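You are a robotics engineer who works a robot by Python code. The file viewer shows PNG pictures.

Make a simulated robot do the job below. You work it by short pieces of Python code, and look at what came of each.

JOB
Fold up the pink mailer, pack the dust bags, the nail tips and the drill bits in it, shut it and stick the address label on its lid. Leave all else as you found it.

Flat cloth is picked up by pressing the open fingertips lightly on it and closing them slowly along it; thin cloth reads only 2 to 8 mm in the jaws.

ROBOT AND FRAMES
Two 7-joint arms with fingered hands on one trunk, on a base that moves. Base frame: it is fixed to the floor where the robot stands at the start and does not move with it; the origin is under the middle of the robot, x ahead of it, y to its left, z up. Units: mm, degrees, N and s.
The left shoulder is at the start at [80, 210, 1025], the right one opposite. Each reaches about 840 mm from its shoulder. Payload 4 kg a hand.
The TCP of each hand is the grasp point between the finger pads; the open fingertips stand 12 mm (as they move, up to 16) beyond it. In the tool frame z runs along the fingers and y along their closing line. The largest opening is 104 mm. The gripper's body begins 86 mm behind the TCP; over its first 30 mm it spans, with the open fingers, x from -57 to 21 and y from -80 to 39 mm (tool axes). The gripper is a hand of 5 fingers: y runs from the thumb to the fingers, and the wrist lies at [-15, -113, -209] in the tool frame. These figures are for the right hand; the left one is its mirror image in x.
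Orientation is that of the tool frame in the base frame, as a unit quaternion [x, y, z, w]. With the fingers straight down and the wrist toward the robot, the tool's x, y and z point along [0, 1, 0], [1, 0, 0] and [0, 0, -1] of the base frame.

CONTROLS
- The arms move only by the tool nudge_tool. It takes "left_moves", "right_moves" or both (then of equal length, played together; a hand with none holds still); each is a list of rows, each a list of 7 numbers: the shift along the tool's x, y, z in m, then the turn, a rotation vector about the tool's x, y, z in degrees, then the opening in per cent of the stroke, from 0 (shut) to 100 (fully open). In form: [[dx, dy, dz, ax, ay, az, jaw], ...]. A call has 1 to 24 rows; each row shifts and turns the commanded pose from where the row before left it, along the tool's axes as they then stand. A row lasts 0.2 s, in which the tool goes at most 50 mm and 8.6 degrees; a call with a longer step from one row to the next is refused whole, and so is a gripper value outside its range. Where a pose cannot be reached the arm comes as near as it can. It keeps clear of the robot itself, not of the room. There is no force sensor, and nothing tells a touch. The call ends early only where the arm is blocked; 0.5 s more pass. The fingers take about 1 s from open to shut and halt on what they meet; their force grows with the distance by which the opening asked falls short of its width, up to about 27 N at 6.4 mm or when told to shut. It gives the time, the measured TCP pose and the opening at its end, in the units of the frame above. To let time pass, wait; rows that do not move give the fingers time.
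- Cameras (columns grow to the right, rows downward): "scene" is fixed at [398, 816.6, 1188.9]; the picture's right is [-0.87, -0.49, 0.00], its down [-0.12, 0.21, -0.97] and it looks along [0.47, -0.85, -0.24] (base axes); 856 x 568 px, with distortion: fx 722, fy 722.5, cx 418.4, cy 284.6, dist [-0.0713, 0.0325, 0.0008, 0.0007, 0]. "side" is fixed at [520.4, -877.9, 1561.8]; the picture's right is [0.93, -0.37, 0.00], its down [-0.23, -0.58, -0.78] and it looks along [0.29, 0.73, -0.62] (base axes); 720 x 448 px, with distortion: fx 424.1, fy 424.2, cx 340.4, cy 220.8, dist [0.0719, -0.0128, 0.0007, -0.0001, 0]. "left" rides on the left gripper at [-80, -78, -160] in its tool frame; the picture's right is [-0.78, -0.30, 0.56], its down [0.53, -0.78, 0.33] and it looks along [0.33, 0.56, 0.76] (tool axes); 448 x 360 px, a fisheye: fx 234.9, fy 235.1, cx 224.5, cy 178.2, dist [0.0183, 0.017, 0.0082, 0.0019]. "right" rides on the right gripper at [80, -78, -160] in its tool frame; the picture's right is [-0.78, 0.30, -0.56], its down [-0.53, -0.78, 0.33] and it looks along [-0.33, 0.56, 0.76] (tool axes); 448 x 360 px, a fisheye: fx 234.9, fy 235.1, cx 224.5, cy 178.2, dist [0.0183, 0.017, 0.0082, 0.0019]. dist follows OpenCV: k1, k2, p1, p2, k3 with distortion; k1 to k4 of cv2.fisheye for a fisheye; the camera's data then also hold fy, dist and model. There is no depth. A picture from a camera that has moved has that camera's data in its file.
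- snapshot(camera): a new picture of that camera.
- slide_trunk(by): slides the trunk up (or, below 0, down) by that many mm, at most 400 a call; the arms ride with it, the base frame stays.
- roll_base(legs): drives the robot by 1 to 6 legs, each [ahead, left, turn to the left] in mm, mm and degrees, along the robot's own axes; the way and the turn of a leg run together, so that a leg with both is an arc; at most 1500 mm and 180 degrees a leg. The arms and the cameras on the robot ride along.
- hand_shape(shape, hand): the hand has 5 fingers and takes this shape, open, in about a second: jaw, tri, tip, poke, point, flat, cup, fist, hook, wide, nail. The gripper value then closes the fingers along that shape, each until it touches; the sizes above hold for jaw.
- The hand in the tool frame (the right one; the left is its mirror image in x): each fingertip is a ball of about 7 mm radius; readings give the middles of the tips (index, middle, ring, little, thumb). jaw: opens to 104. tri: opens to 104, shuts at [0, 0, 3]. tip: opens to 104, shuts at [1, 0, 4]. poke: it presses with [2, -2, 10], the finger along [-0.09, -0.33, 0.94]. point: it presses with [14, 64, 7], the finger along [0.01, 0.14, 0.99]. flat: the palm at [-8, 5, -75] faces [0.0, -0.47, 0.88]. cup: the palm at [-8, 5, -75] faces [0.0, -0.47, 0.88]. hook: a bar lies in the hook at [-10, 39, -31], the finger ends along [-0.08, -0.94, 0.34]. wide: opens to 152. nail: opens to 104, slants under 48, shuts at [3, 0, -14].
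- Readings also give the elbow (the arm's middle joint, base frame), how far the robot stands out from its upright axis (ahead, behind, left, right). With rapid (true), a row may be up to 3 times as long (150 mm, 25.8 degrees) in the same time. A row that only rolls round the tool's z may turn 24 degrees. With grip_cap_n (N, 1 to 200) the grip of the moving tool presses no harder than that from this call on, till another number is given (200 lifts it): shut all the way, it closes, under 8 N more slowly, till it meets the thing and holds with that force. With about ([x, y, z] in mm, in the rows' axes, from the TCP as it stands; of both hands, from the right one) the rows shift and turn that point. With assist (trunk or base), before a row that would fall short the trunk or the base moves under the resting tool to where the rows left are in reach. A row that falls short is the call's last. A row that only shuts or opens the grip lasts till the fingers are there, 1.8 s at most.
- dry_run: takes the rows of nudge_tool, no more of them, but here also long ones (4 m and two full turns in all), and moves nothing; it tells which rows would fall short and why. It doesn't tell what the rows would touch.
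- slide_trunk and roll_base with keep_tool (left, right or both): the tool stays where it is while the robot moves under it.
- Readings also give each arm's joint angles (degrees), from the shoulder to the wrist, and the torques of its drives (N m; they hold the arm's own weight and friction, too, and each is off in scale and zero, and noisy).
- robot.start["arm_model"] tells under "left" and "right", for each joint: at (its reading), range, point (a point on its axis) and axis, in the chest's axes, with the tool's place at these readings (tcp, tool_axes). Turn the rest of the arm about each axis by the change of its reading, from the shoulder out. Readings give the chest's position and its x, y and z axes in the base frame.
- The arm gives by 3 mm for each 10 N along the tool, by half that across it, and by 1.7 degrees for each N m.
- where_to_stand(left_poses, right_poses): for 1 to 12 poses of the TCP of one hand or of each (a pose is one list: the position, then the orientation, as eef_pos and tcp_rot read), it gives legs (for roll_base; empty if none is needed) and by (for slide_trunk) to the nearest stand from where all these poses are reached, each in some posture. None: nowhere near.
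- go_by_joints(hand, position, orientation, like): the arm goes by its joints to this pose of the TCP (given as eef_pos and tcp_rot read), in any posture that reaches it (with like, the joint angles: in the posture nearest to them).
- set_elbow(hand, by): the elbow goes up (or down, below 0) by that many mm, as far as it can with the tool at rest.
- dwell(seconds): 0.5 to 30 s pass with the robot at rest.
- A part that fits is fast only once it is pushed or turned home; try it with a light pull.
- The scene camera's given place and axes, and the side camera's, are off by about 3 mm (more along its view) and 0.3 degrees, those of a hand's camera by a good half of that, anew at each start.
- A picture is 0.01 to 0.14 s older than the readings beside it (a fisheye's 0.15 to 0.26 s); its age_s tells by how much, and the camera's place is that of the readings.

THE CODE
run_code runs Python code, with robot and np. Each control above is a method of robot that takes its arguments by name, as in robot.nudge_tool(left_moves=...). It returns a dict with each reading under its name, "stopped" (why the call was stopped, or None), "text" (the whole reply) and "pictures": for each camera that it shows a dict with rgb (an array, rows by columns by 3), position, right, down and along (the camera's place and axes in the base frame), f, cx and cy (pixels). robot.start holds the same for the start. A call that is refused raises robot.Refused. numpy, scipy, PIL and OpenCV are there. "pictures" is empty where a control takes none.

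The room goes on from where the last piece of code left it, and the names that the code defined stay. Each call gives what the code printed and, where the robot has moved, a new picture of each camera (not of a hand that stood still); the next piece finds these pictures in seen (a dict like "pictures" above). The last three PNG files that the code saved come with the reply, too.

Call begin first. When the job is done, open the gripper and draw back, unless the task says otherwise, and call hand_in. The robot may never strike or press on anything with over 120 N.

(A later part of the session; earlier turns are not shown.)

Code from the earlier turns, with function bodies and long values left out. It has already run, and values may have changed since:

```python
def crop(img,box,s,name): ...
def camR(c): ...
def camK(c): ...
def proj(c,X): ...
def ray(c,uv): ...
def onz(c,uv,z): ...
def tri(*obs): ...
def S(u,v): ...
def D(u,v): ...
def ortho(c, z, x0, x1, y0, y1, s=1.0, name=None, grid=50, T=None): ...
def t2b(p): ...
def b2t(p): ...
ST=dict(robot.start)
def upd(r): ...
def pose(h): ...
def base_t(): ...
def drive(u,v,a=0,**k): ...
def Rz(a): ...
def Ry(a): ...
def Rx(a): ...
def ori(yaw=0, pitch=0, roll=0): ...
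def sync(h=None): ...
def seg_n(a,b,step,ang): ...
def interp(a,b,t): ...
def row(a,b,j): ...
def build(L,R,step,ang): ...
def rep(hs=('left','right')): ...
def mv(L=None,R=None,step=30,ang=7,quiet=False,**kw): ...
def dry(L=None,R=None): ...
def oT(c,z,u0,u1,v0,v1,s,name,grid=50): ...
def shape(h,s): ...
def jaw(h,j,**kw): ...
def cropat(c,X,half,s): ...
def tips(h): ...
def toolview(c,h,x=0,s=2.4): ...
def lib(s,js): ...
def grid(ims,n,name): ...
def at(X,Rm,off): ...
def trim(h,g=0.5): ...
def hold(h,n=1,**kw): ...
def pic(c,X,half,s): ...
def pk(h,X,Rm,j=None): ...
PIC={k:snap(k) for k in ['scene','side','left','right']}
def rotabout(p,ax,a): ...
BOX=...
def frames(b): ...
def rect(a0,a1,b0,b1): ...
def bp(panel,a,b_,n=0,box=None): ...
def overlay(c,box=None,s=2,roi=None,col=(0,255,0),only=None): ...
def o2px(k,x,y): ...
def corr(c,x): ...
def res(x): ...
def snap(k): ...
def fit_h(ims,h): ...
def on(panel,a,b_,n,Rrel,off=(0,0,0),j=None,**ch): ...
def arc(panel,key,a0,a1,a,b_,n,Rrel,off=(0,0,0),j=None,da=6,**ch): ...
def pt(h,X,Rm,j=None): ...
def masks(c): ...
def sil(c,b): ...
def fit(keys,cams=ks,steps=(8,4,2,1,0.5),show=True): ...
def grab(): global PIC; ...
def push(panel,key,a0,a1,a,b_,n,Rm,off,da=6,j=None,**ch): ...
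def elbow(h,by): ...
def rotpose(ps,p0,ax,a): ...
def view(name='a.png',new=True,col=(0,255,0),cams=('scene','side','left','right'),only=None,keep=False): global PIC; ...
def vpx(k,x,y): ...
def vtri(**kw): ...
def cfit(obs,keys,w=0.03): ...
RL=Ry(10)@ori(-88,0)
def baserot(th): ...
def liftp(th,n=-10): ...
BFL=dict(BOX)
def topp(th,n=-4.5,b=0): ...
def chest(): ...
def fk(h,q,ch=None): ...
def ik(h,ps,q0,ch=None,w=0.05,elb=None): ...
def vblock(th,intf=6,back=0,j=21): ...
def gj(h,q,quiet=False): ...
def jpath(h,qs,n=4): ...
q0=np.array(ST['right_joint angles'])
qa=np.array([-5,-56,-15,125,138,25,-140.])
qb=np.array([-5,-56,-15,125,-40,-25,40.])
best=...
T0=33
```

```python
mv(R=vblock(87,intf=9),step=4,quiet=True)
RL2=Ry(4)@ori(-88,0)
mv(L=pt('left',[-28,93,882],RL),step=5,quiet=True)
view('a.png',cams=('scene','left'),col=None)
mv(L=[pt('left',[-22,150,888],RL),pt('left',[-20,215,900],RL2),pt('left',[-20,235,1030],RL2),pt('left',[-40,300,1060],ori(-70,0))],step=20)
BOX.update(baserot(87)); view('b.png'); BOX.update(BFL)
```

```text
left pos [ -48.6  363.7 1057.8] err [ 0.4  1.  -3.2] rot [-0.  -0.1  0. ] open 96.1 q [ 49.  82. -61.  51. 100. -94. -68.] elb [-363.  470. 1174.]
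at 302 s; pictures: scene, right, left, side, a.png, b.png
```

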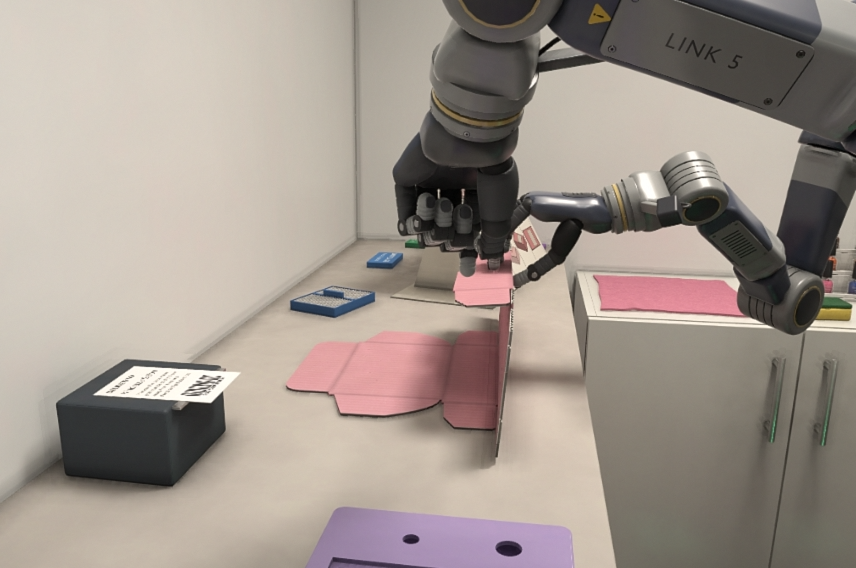

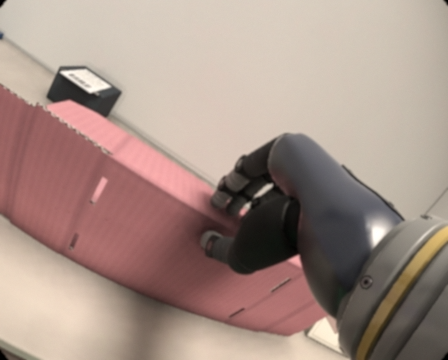

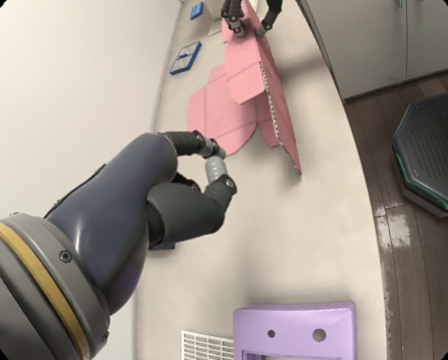

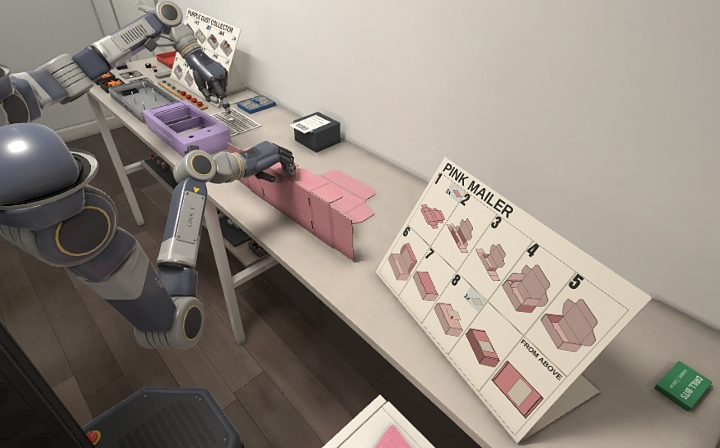

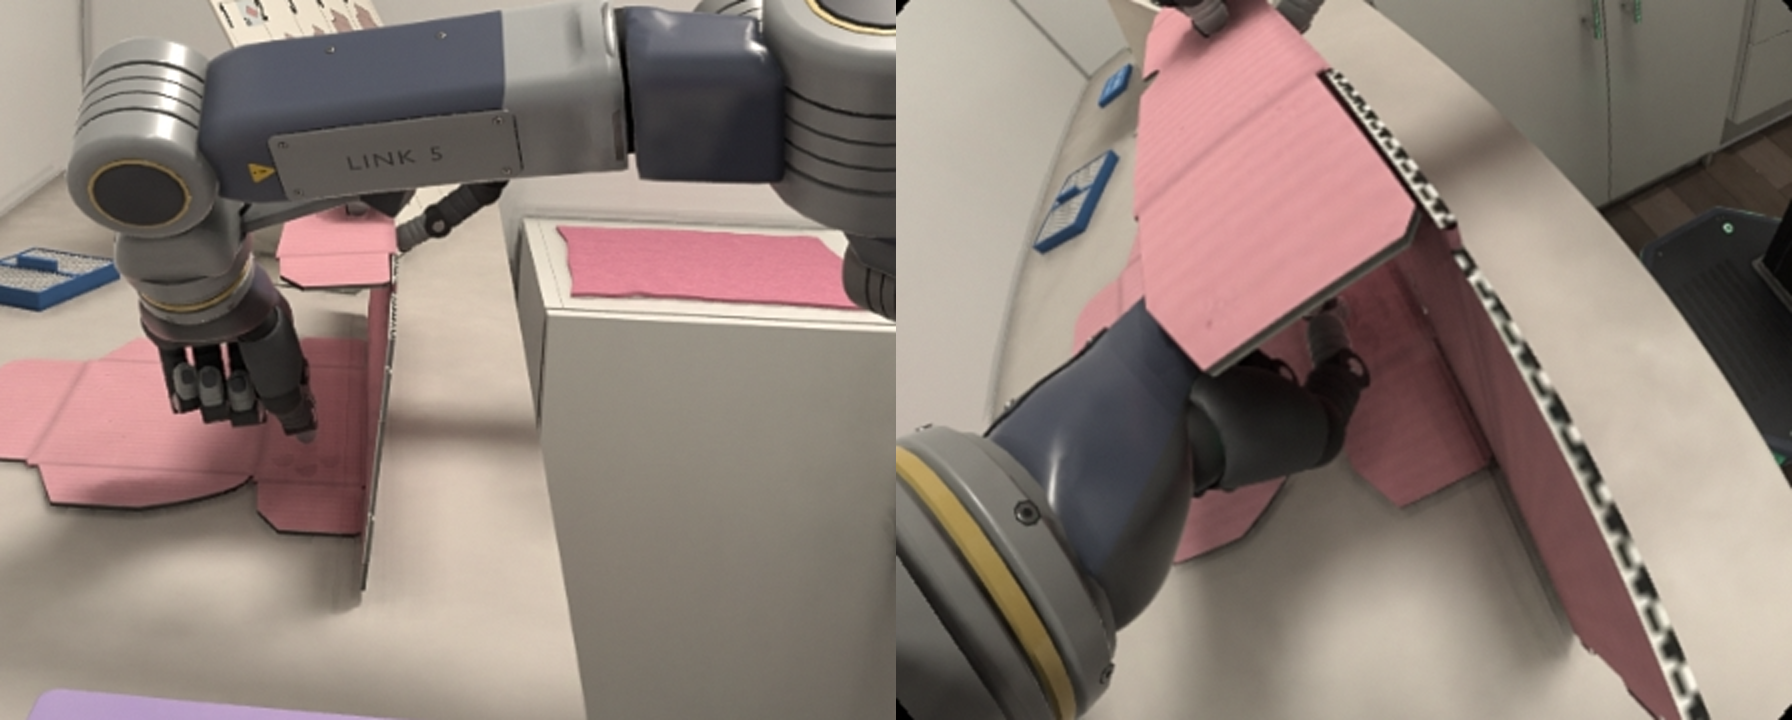

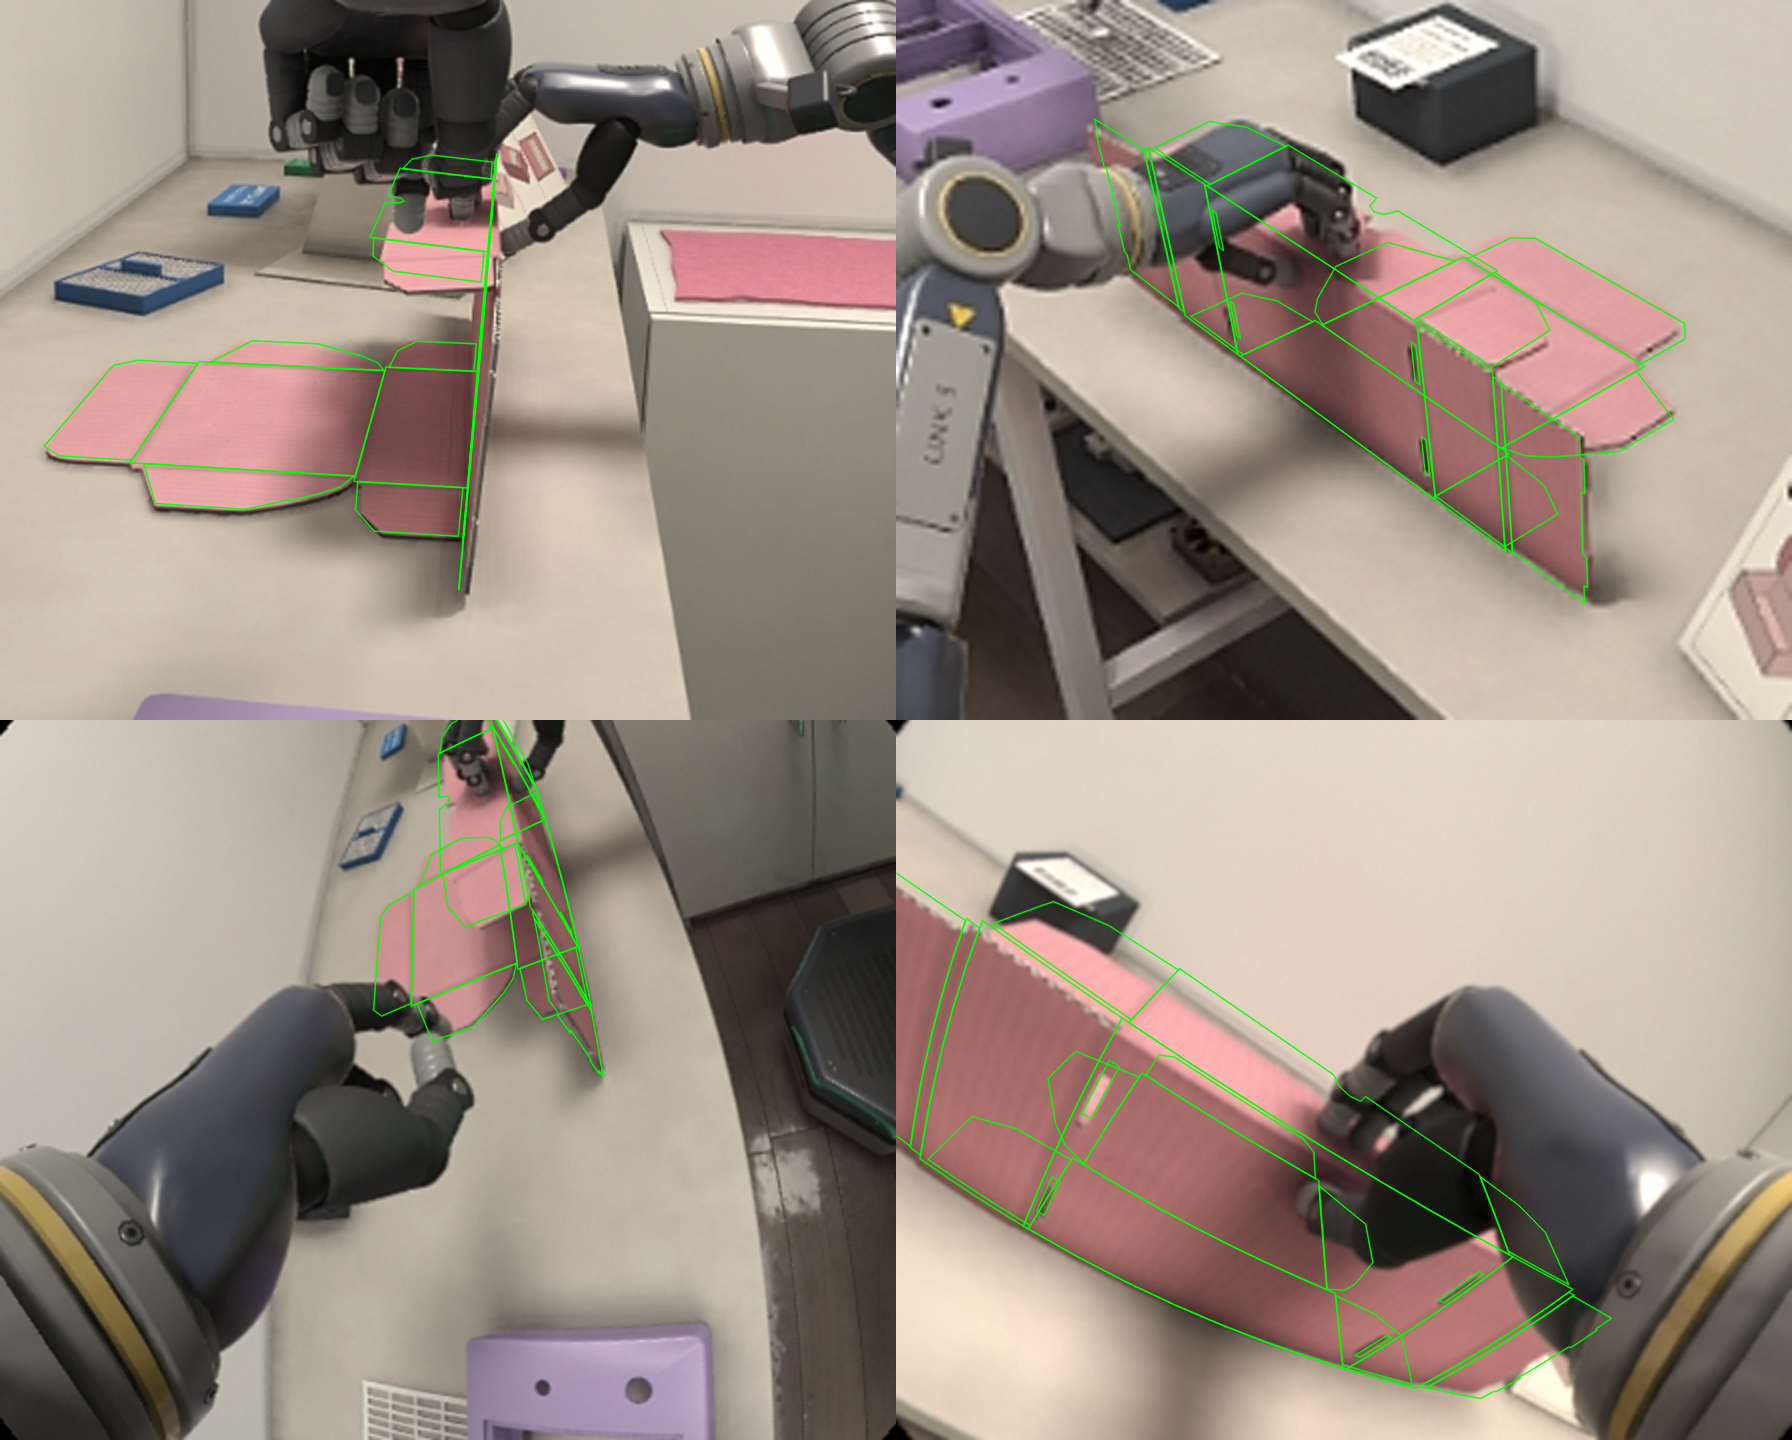

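```python
def bestth(lo,hi):
    M={k:(lambda m:m[1]-m[0])(masks(PIC[k])) for k in('scene','side')}
    return min((sum(float((M[k]*(sil(PIC[k],baserot(th))>0)).sum()) for k in M),th) for th in np.arange(lo,hi))[1]
mv(L=pt('left',[-60,330,1090],ori(-45,0)),quiet=True)
mv(R=[vblock(t,intf=8) for t in np.arange(90,128,4)],step=12)
BOX.update(baserot(126)); view('a.png',cams=('scene','side')); BOX.update(BFL)
mv(R=[vblock(t,intf=max(0,8-(126-t)*0.25)) for t in np.arange(122,86,-5)],step=12,quiet=True)
mv(R=vblock(84,intf=-3,back=25),step=8)
grab(); th=bestth(70,100); print(th)
BOX.update(baserot(th)); view('b.png',new=False,cams=('scene','side')); BOX.update(BFL)
```

```text
right pos [ 22.7  25.3 973. ] err [1.3 0.7 1.4] rot [0.1 0.1 0.2] open 21.2 q [-16.  54. -12.  64.  -4. -86.  25.] elb [-312. -122. 1035.]
right pos [ -94.1   21.8 1017.2] err [-1.7 -0.9 -1.3] rot [-0.  -0.1 -0.2] open 21.0 q [-17.   6. -27. 107. -65. -50.  59.] elb [-518. -191.  924.]
82
at 310 s; pictures: scene, right, left, side, a.png, b.png
```

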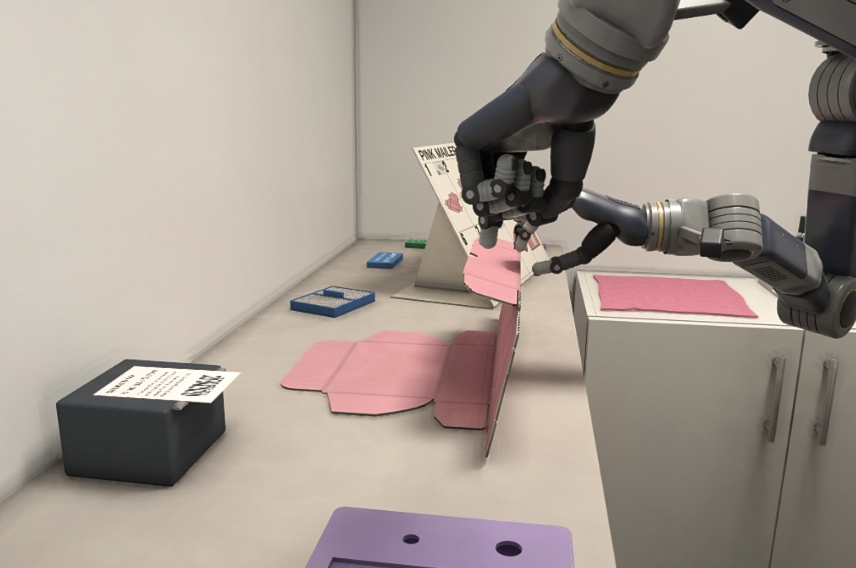

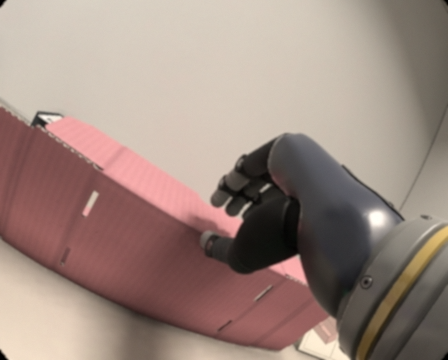

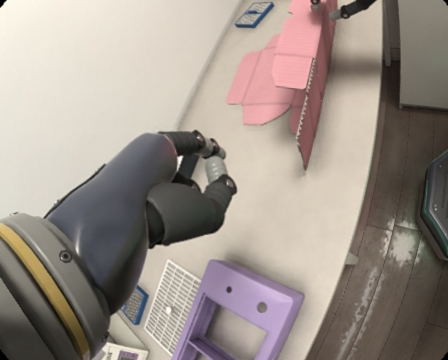

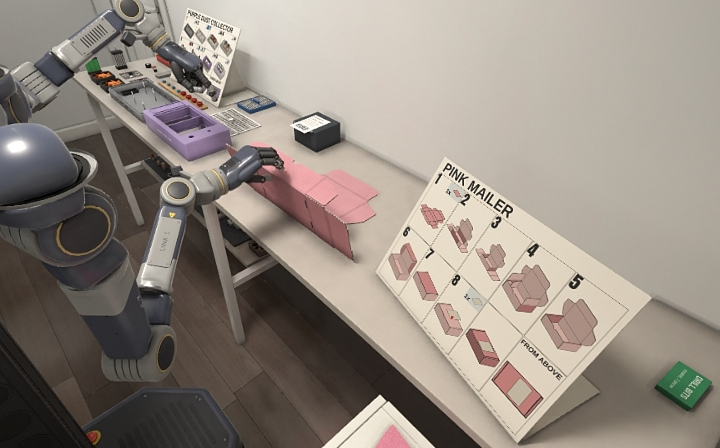

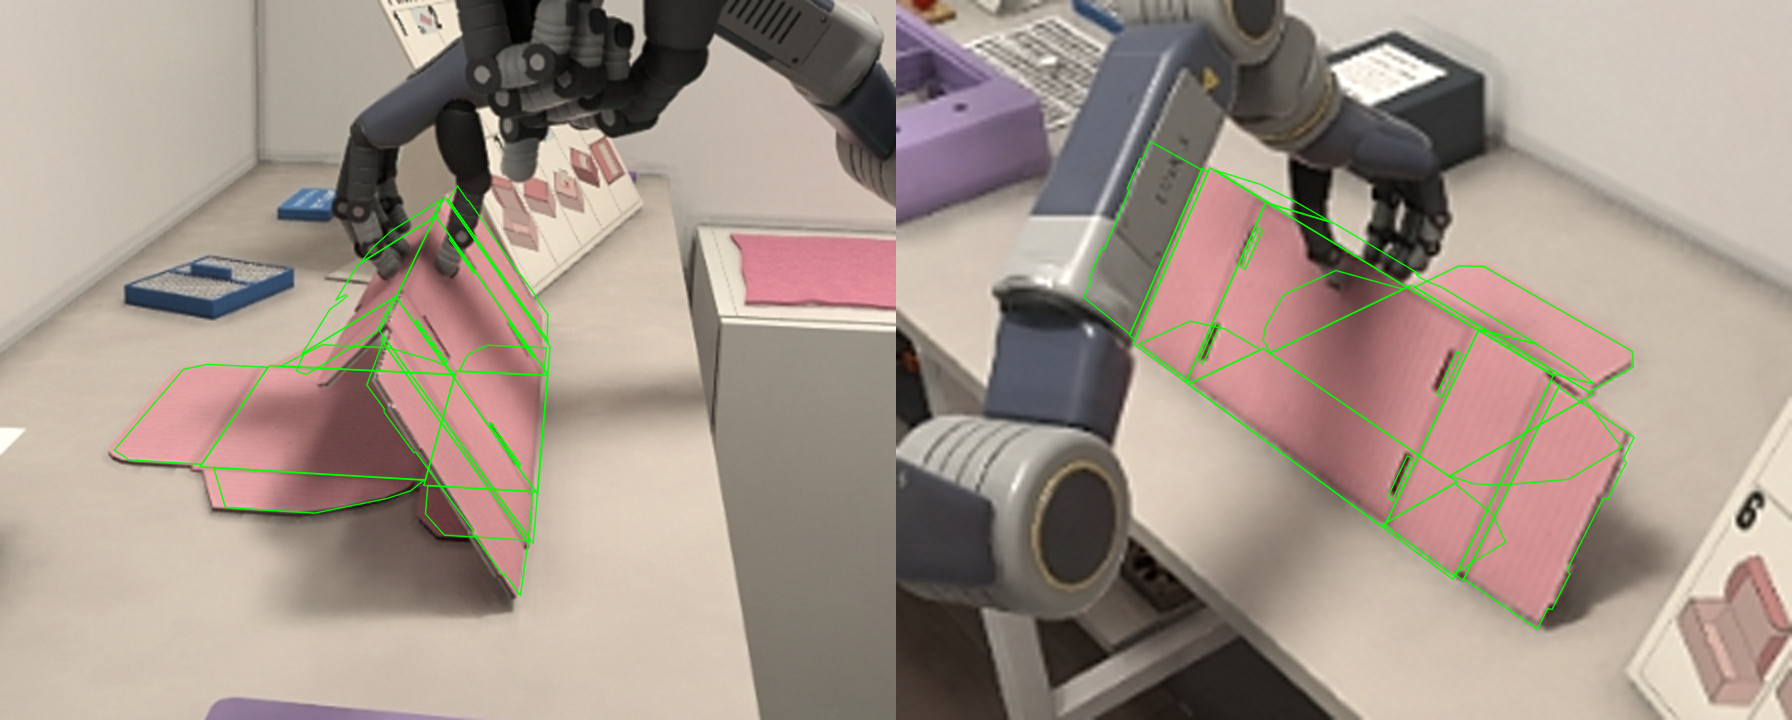

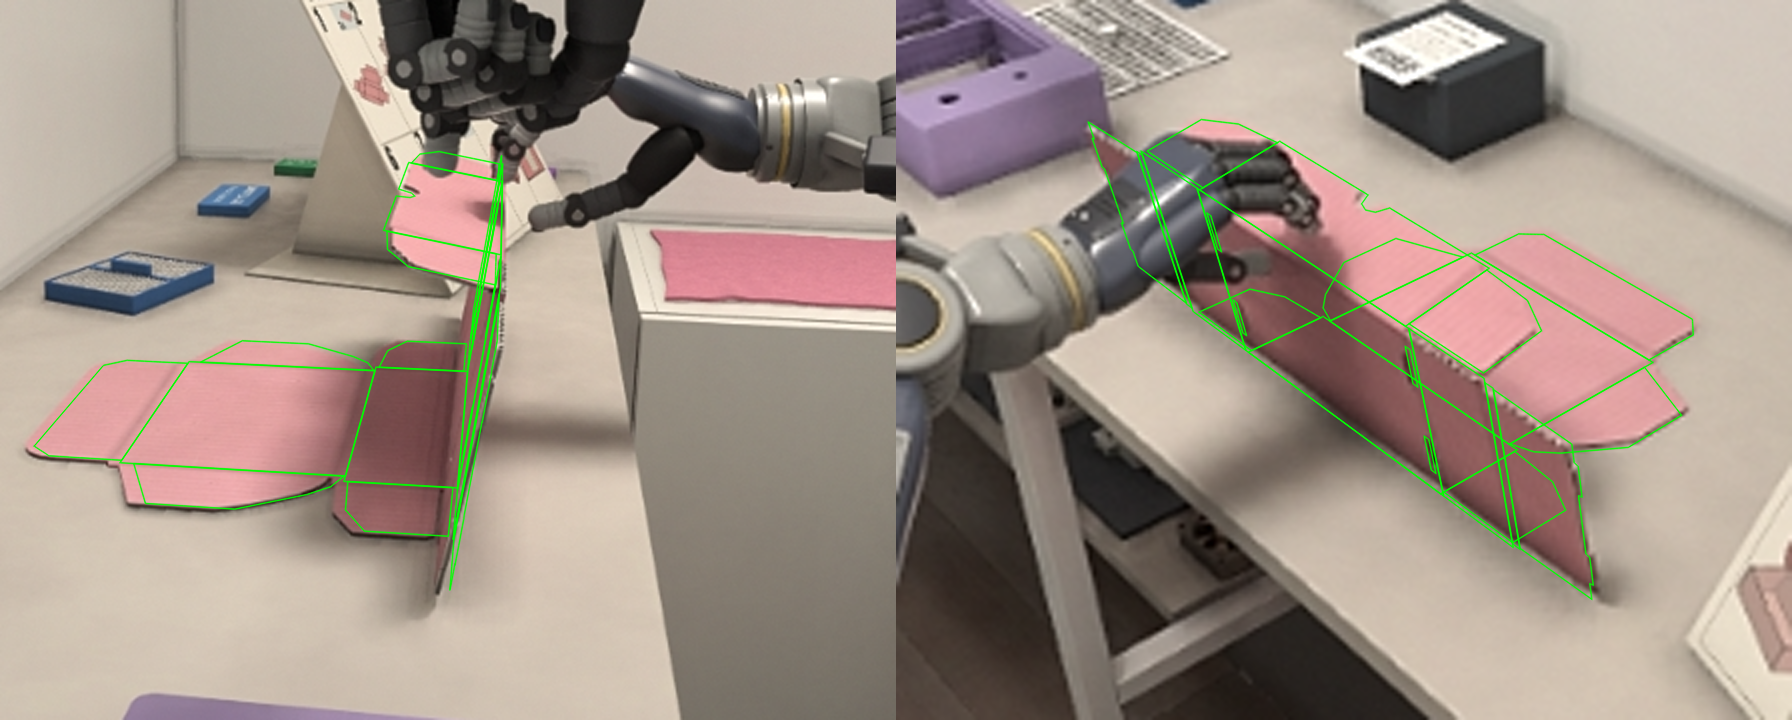

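```python
BFL.update(u=-124.5,yaw=0.3); BOX.update(BFL)
mv(R=vblock(80,intf=2),step=6,quiet=True)
mv(R=[vblock(t,intf=min(10,4+(t-80)*0.3)) for t in np.arange(84,137,4)],step=12)
grab(); print(bestth(120,145)); BOX.update(baserot(134)); view('a.png',new=False,cams=('scene','side')); BOX.update(BFL)
mv(R=[vblock(t,intf=max(2,10-(136-t)*0.2)) for t in np.arange(131,90,-5)],step=12,quiet=True)
mv(R=vblock(88,intf=-3,back=25),step=8)
grab(); th=bestth(70,100); print(th)
BOX.update(baserot(th)); view('b.png',new=False,cams=('scene','left')); BOX.update(BFL)
```

```text
right pos [ 45.5  23.1 955.1] err [ 1.6  0.2 -0. ] rot [-0.3  0.1  0. ] open 21.8 q [-17.  68. -10.  37.   0. -84.  22.] elb [-275. -107. 1092.]
134
right pos [ -76.9   21.8 1020.6] err [-0.9 -0.4  0.2] rot [ 0.1 -0.1  0.2] open 21.7 q [-16.  12. -27. 106. -56. -54.  53.] elb [-490. -182.  926.]
91
at 319 s; pictures: scene, right, side, a.png, b.png
```

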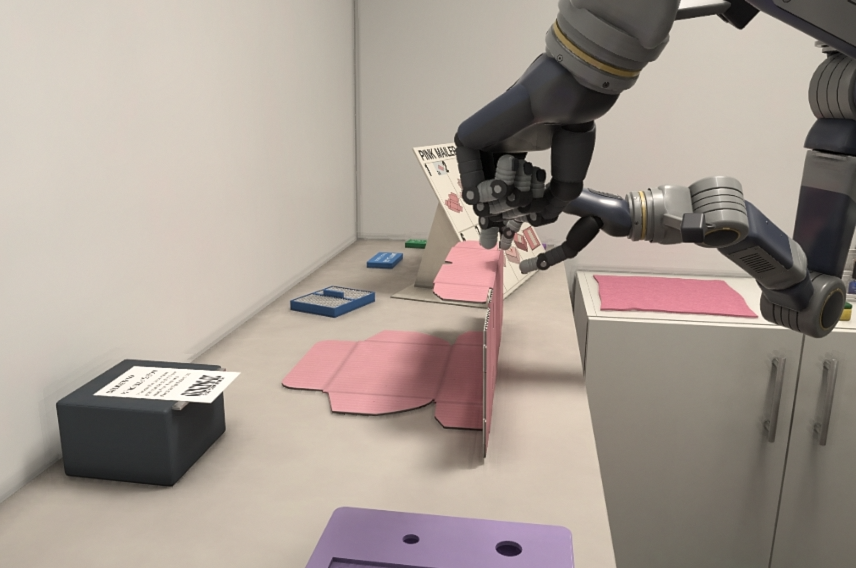

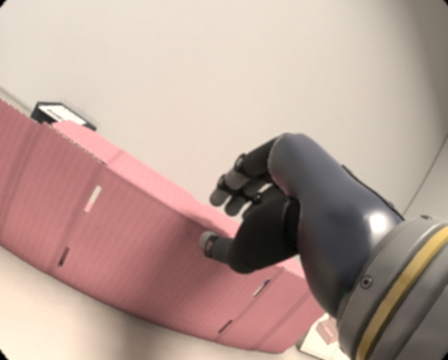

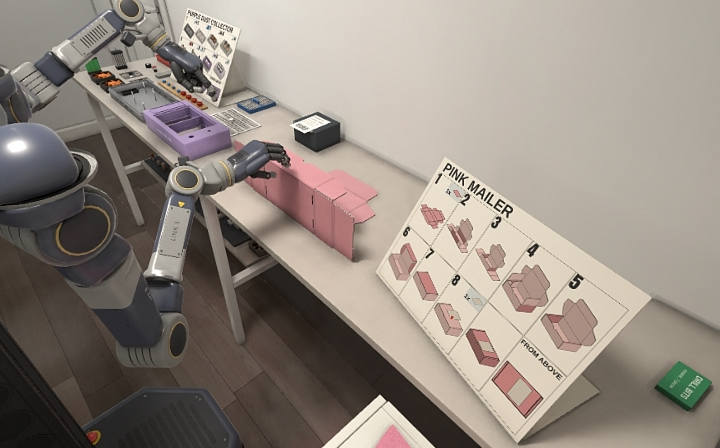

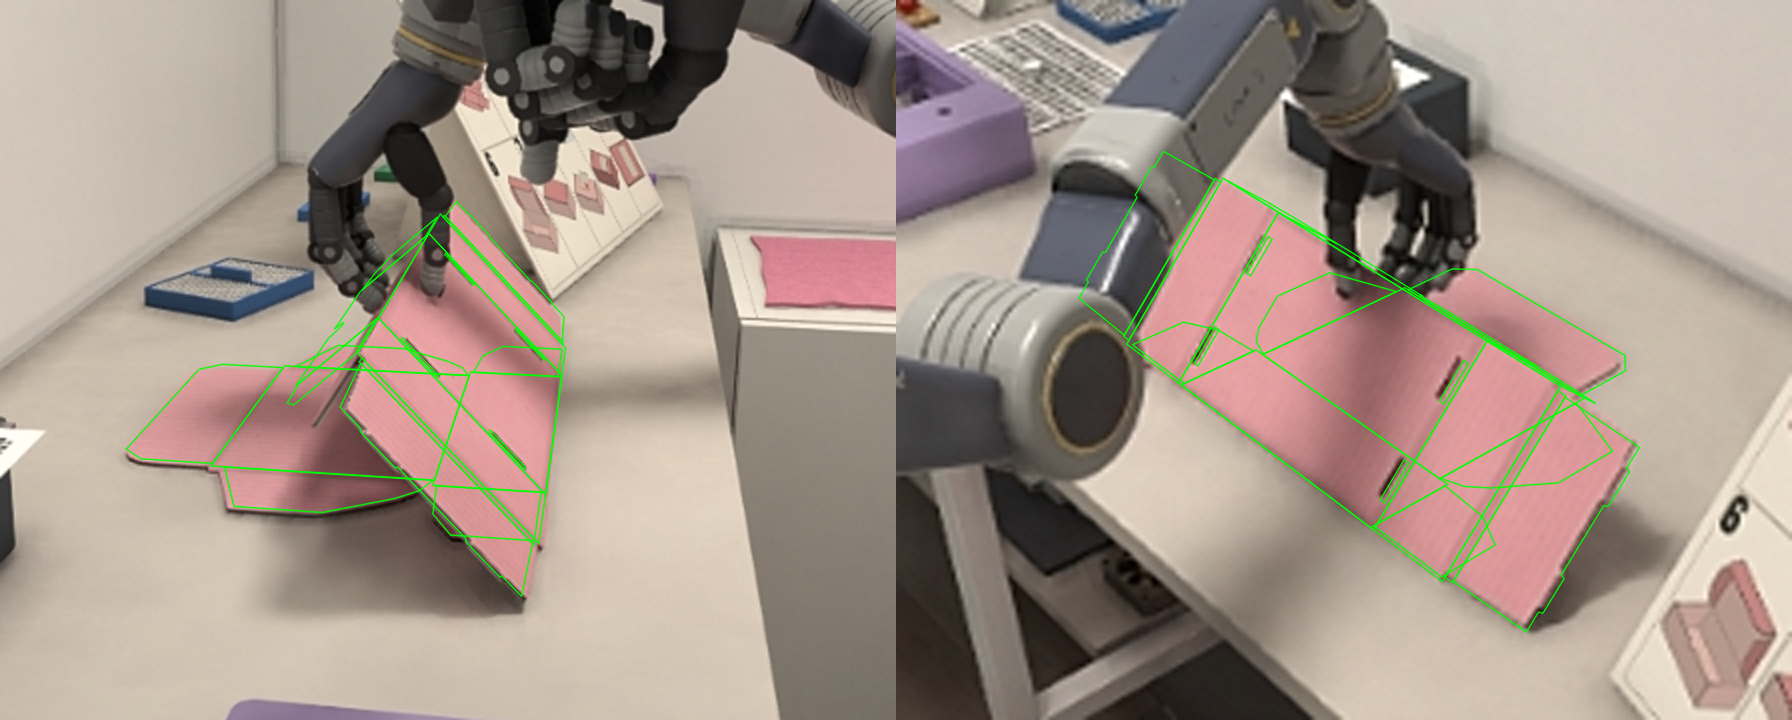

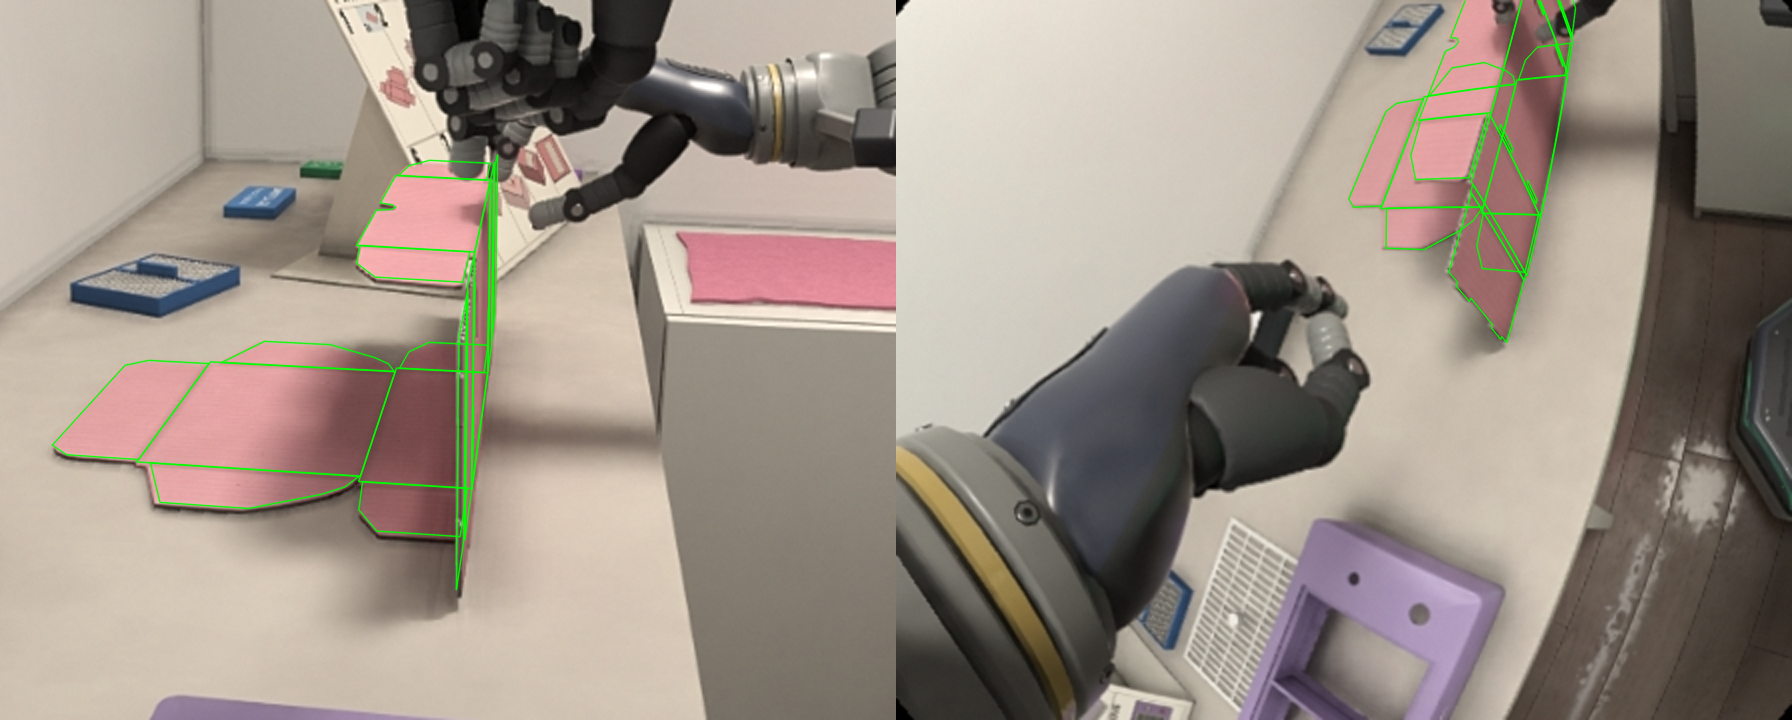

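```python
def tipb(th):
    b=baserot(th); b['B']=90; return b
def flapgrip(s,th,up=0,j=14):
    b=tipb(th); return (bp('base',-48-up,s*200,-1.3,b),ori(-s*8,(91-th)*0.6),j)
mv(R=[([-150,-60,1070],ori(10,25),30),([-100,-180,1070],ori(8,5),30)],L=pt('left',[-60,260,1090],ori(-20,0)))
shape('left','jaw'); elbow('right',130)
dry(L=[flapgrip(1,91,60)]+[flapgrip(1,t) for t in(91,60,30,10)],R=[flapgrip(-1,91,60)]+[flapgrip(-1,t) for t in(91,60,30,10)])
mv(L=flapgrip(1,91,50,35),R=flapgrip(-1,91,50,35))
mv(L=flapgrip(1,91,0,35),R=flapgrip(-1,91,0,35),step=10)
BOX.update(tipb(91)); view(); BOX.update(BFL)
```

```text
left pos [-112.4  293.9 1090.6] err [ 1.4  0.5 -0.4] rot [-0.2 -0.1 -0.1] open 96.1 q [ 65.  80. -65. 101.  77. -80.  11.] elb [-433.  508. 1167.]
right pos [-100.1 -182.6 1069.5] err [-0.1 -2.6 -0.5] rot [ 0.1  0.1 -0. ] open 30.3 q [  10.   43.   -5.  111.   13. -112.   -4.] elb [-345. -219.  993.]
left jaw 92.6 [[-5.8, 59.1, 2.4], [11.1, 51.9, 4.2], [26.7, 51.1, 1.1], [43.8, 45.8, -13.2], [-0.9, -55.9, 3.3]]
right pos [ -99.5 -182.6 1069.2] err [ 0.5 -2.6 -0.8] rot [ 0.1  0.1 -0. ] open 30.3 q [ 55.  71. -65. 111.  53. -86.  35.] elb [-383. -426. 1119.]
every row is in reach
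left fingertips at the last pose, as now bent (base frame): [[593.0, 161.0, 924.0], [590.0, 178.0, 923.0], [584.0, 194.0, 926.0], [565.0, 204.0, 933.0], [514.0, 151.0, 835.0]]
right fingertips at the last pose, as now bent (base frame): [[702.0, -205.0, 897.0], [710.0, -220.0, 897.0], [715.0, -235.0, 899.0], [715.0, -252.0, 909.0], [677.0, -225.0, 862.0]]
left pos [ -53.5  215.4 1030.9] err [ 0.1  1.  -1.1] rot [ 0.1 -0.4 -0. ] open 35.5 q [ 48.  78. -76.  96.  57. -75.  37.] elb [-358.  464. 1155.]
right pos [ -51.2 -186.1 1030.3] err [ 0.3 -0.5 -1.7] rot [-0.  -0.2  0.1] open 34.6 q [ 49.  70. -68.  96.  52. -81.  30.] elb [-359. -407. 1119.]
left pos [-52.9 216.3 981.4] err [ 1.6  1.9 -0.6] rot [ 0.1 -0.4 -0. ] open 35.7 q [ 49.  72. -81.  96.  51. -70.  37.] elb [-368.  461. 1129.]
right pos [ -53.2 -186.2  981.4] err [-0.8 -0.5 -0.6] rot [-0.  -0.2  0.1] open 34.6 q [ 51.  65. -73.  96.  47. -76.  30.] elb [-378. -407. 1087.]
at 329 s; pictures: scene, right, left, side, a.png
```

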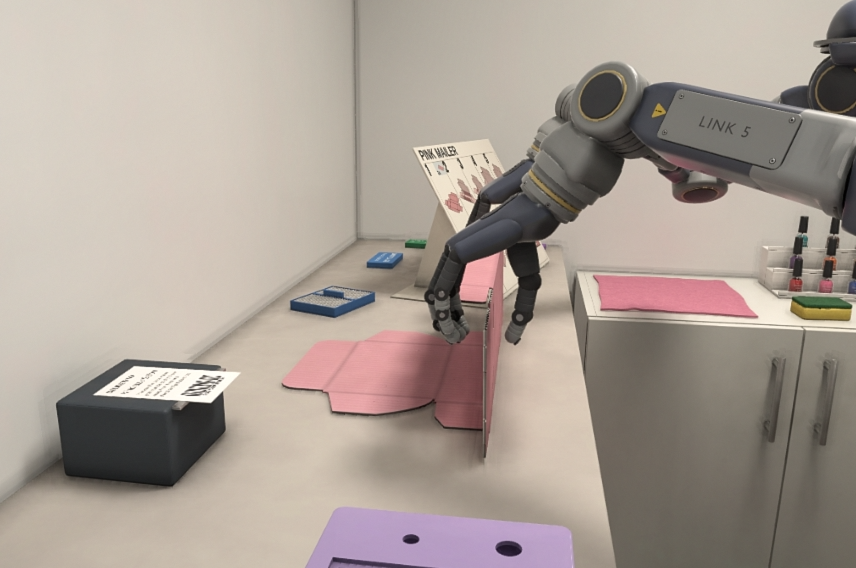

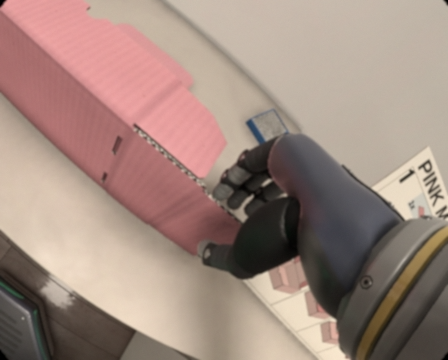

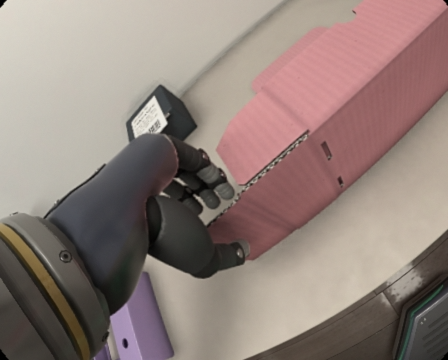

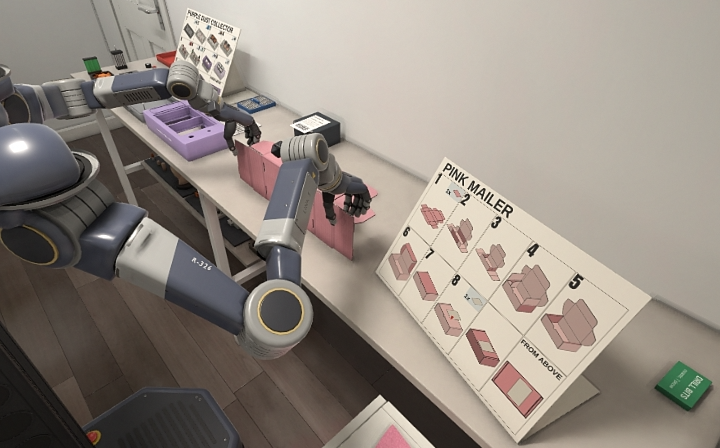

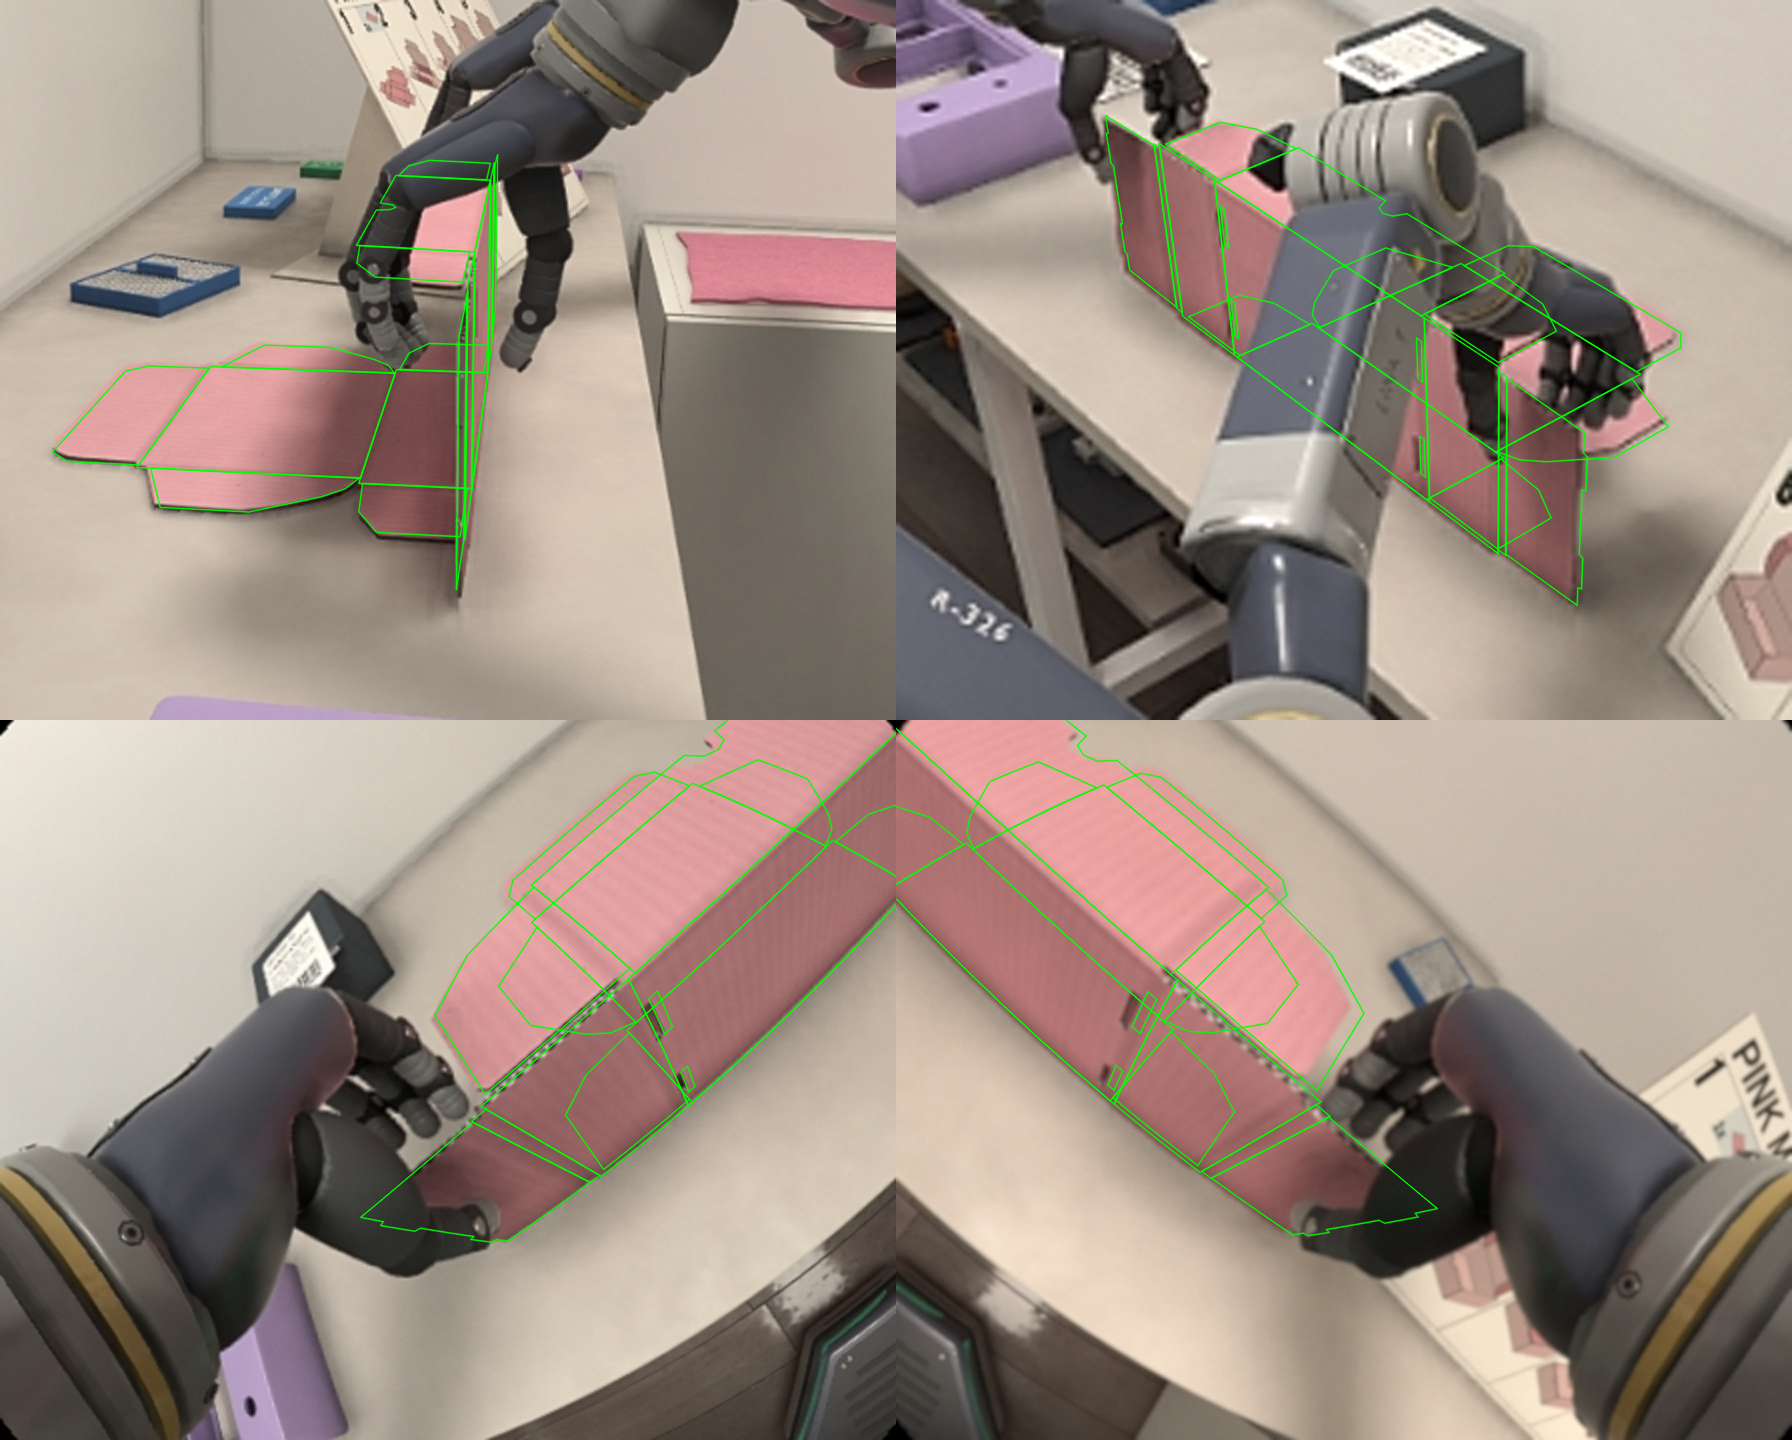

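```python
mv(L=flapgrip(1,91,0,0),R=flapgrip(-1,91,0,0),grip_cap_n=8,quiet=True)
BFL['v']=39; BOX.update(BFL)
mv(L=flapgrip(1,91,0,0),R=flapgrip(-1,91,0,0),step=6,quiet=True)
mv(L=flapgrip(1,91,0,10),R=flapgrip(-1,91,0,10),quiet=True)
TS=np.arange(87,34,-4)
mv(L=[flapgrip(1,t,0,10+(91-t)*0.05) for t in TS],R=[flapgrip(-1,t,0,10+(91-t)*0.05) for t in TS],step=12)
BOX.update(tipb(35)); view('a.png',cams=('scene','side')); BOX.update(BFL)
```

```text
left pos [-151.7  240.8  929.5] err [ 1.2  1.9 -1. ] rot [ 0.  -0.3 -0. ] open 12.6 q [ 107.   44. -125.  121.   -9.  -28.   47.] elb [-617.  434. 1020.]
right pos [-152.6 -160.3  929.4] err [-1.8  0.8 -1.1] rot [-0.   0.1 -0.2] open 12.5 q [ 105.   40. -129.  123.  -17.  -35.   50.] elb [-599. -377. 1003.]
at 337 s; pictures: scene, right, left, side, a.png
```

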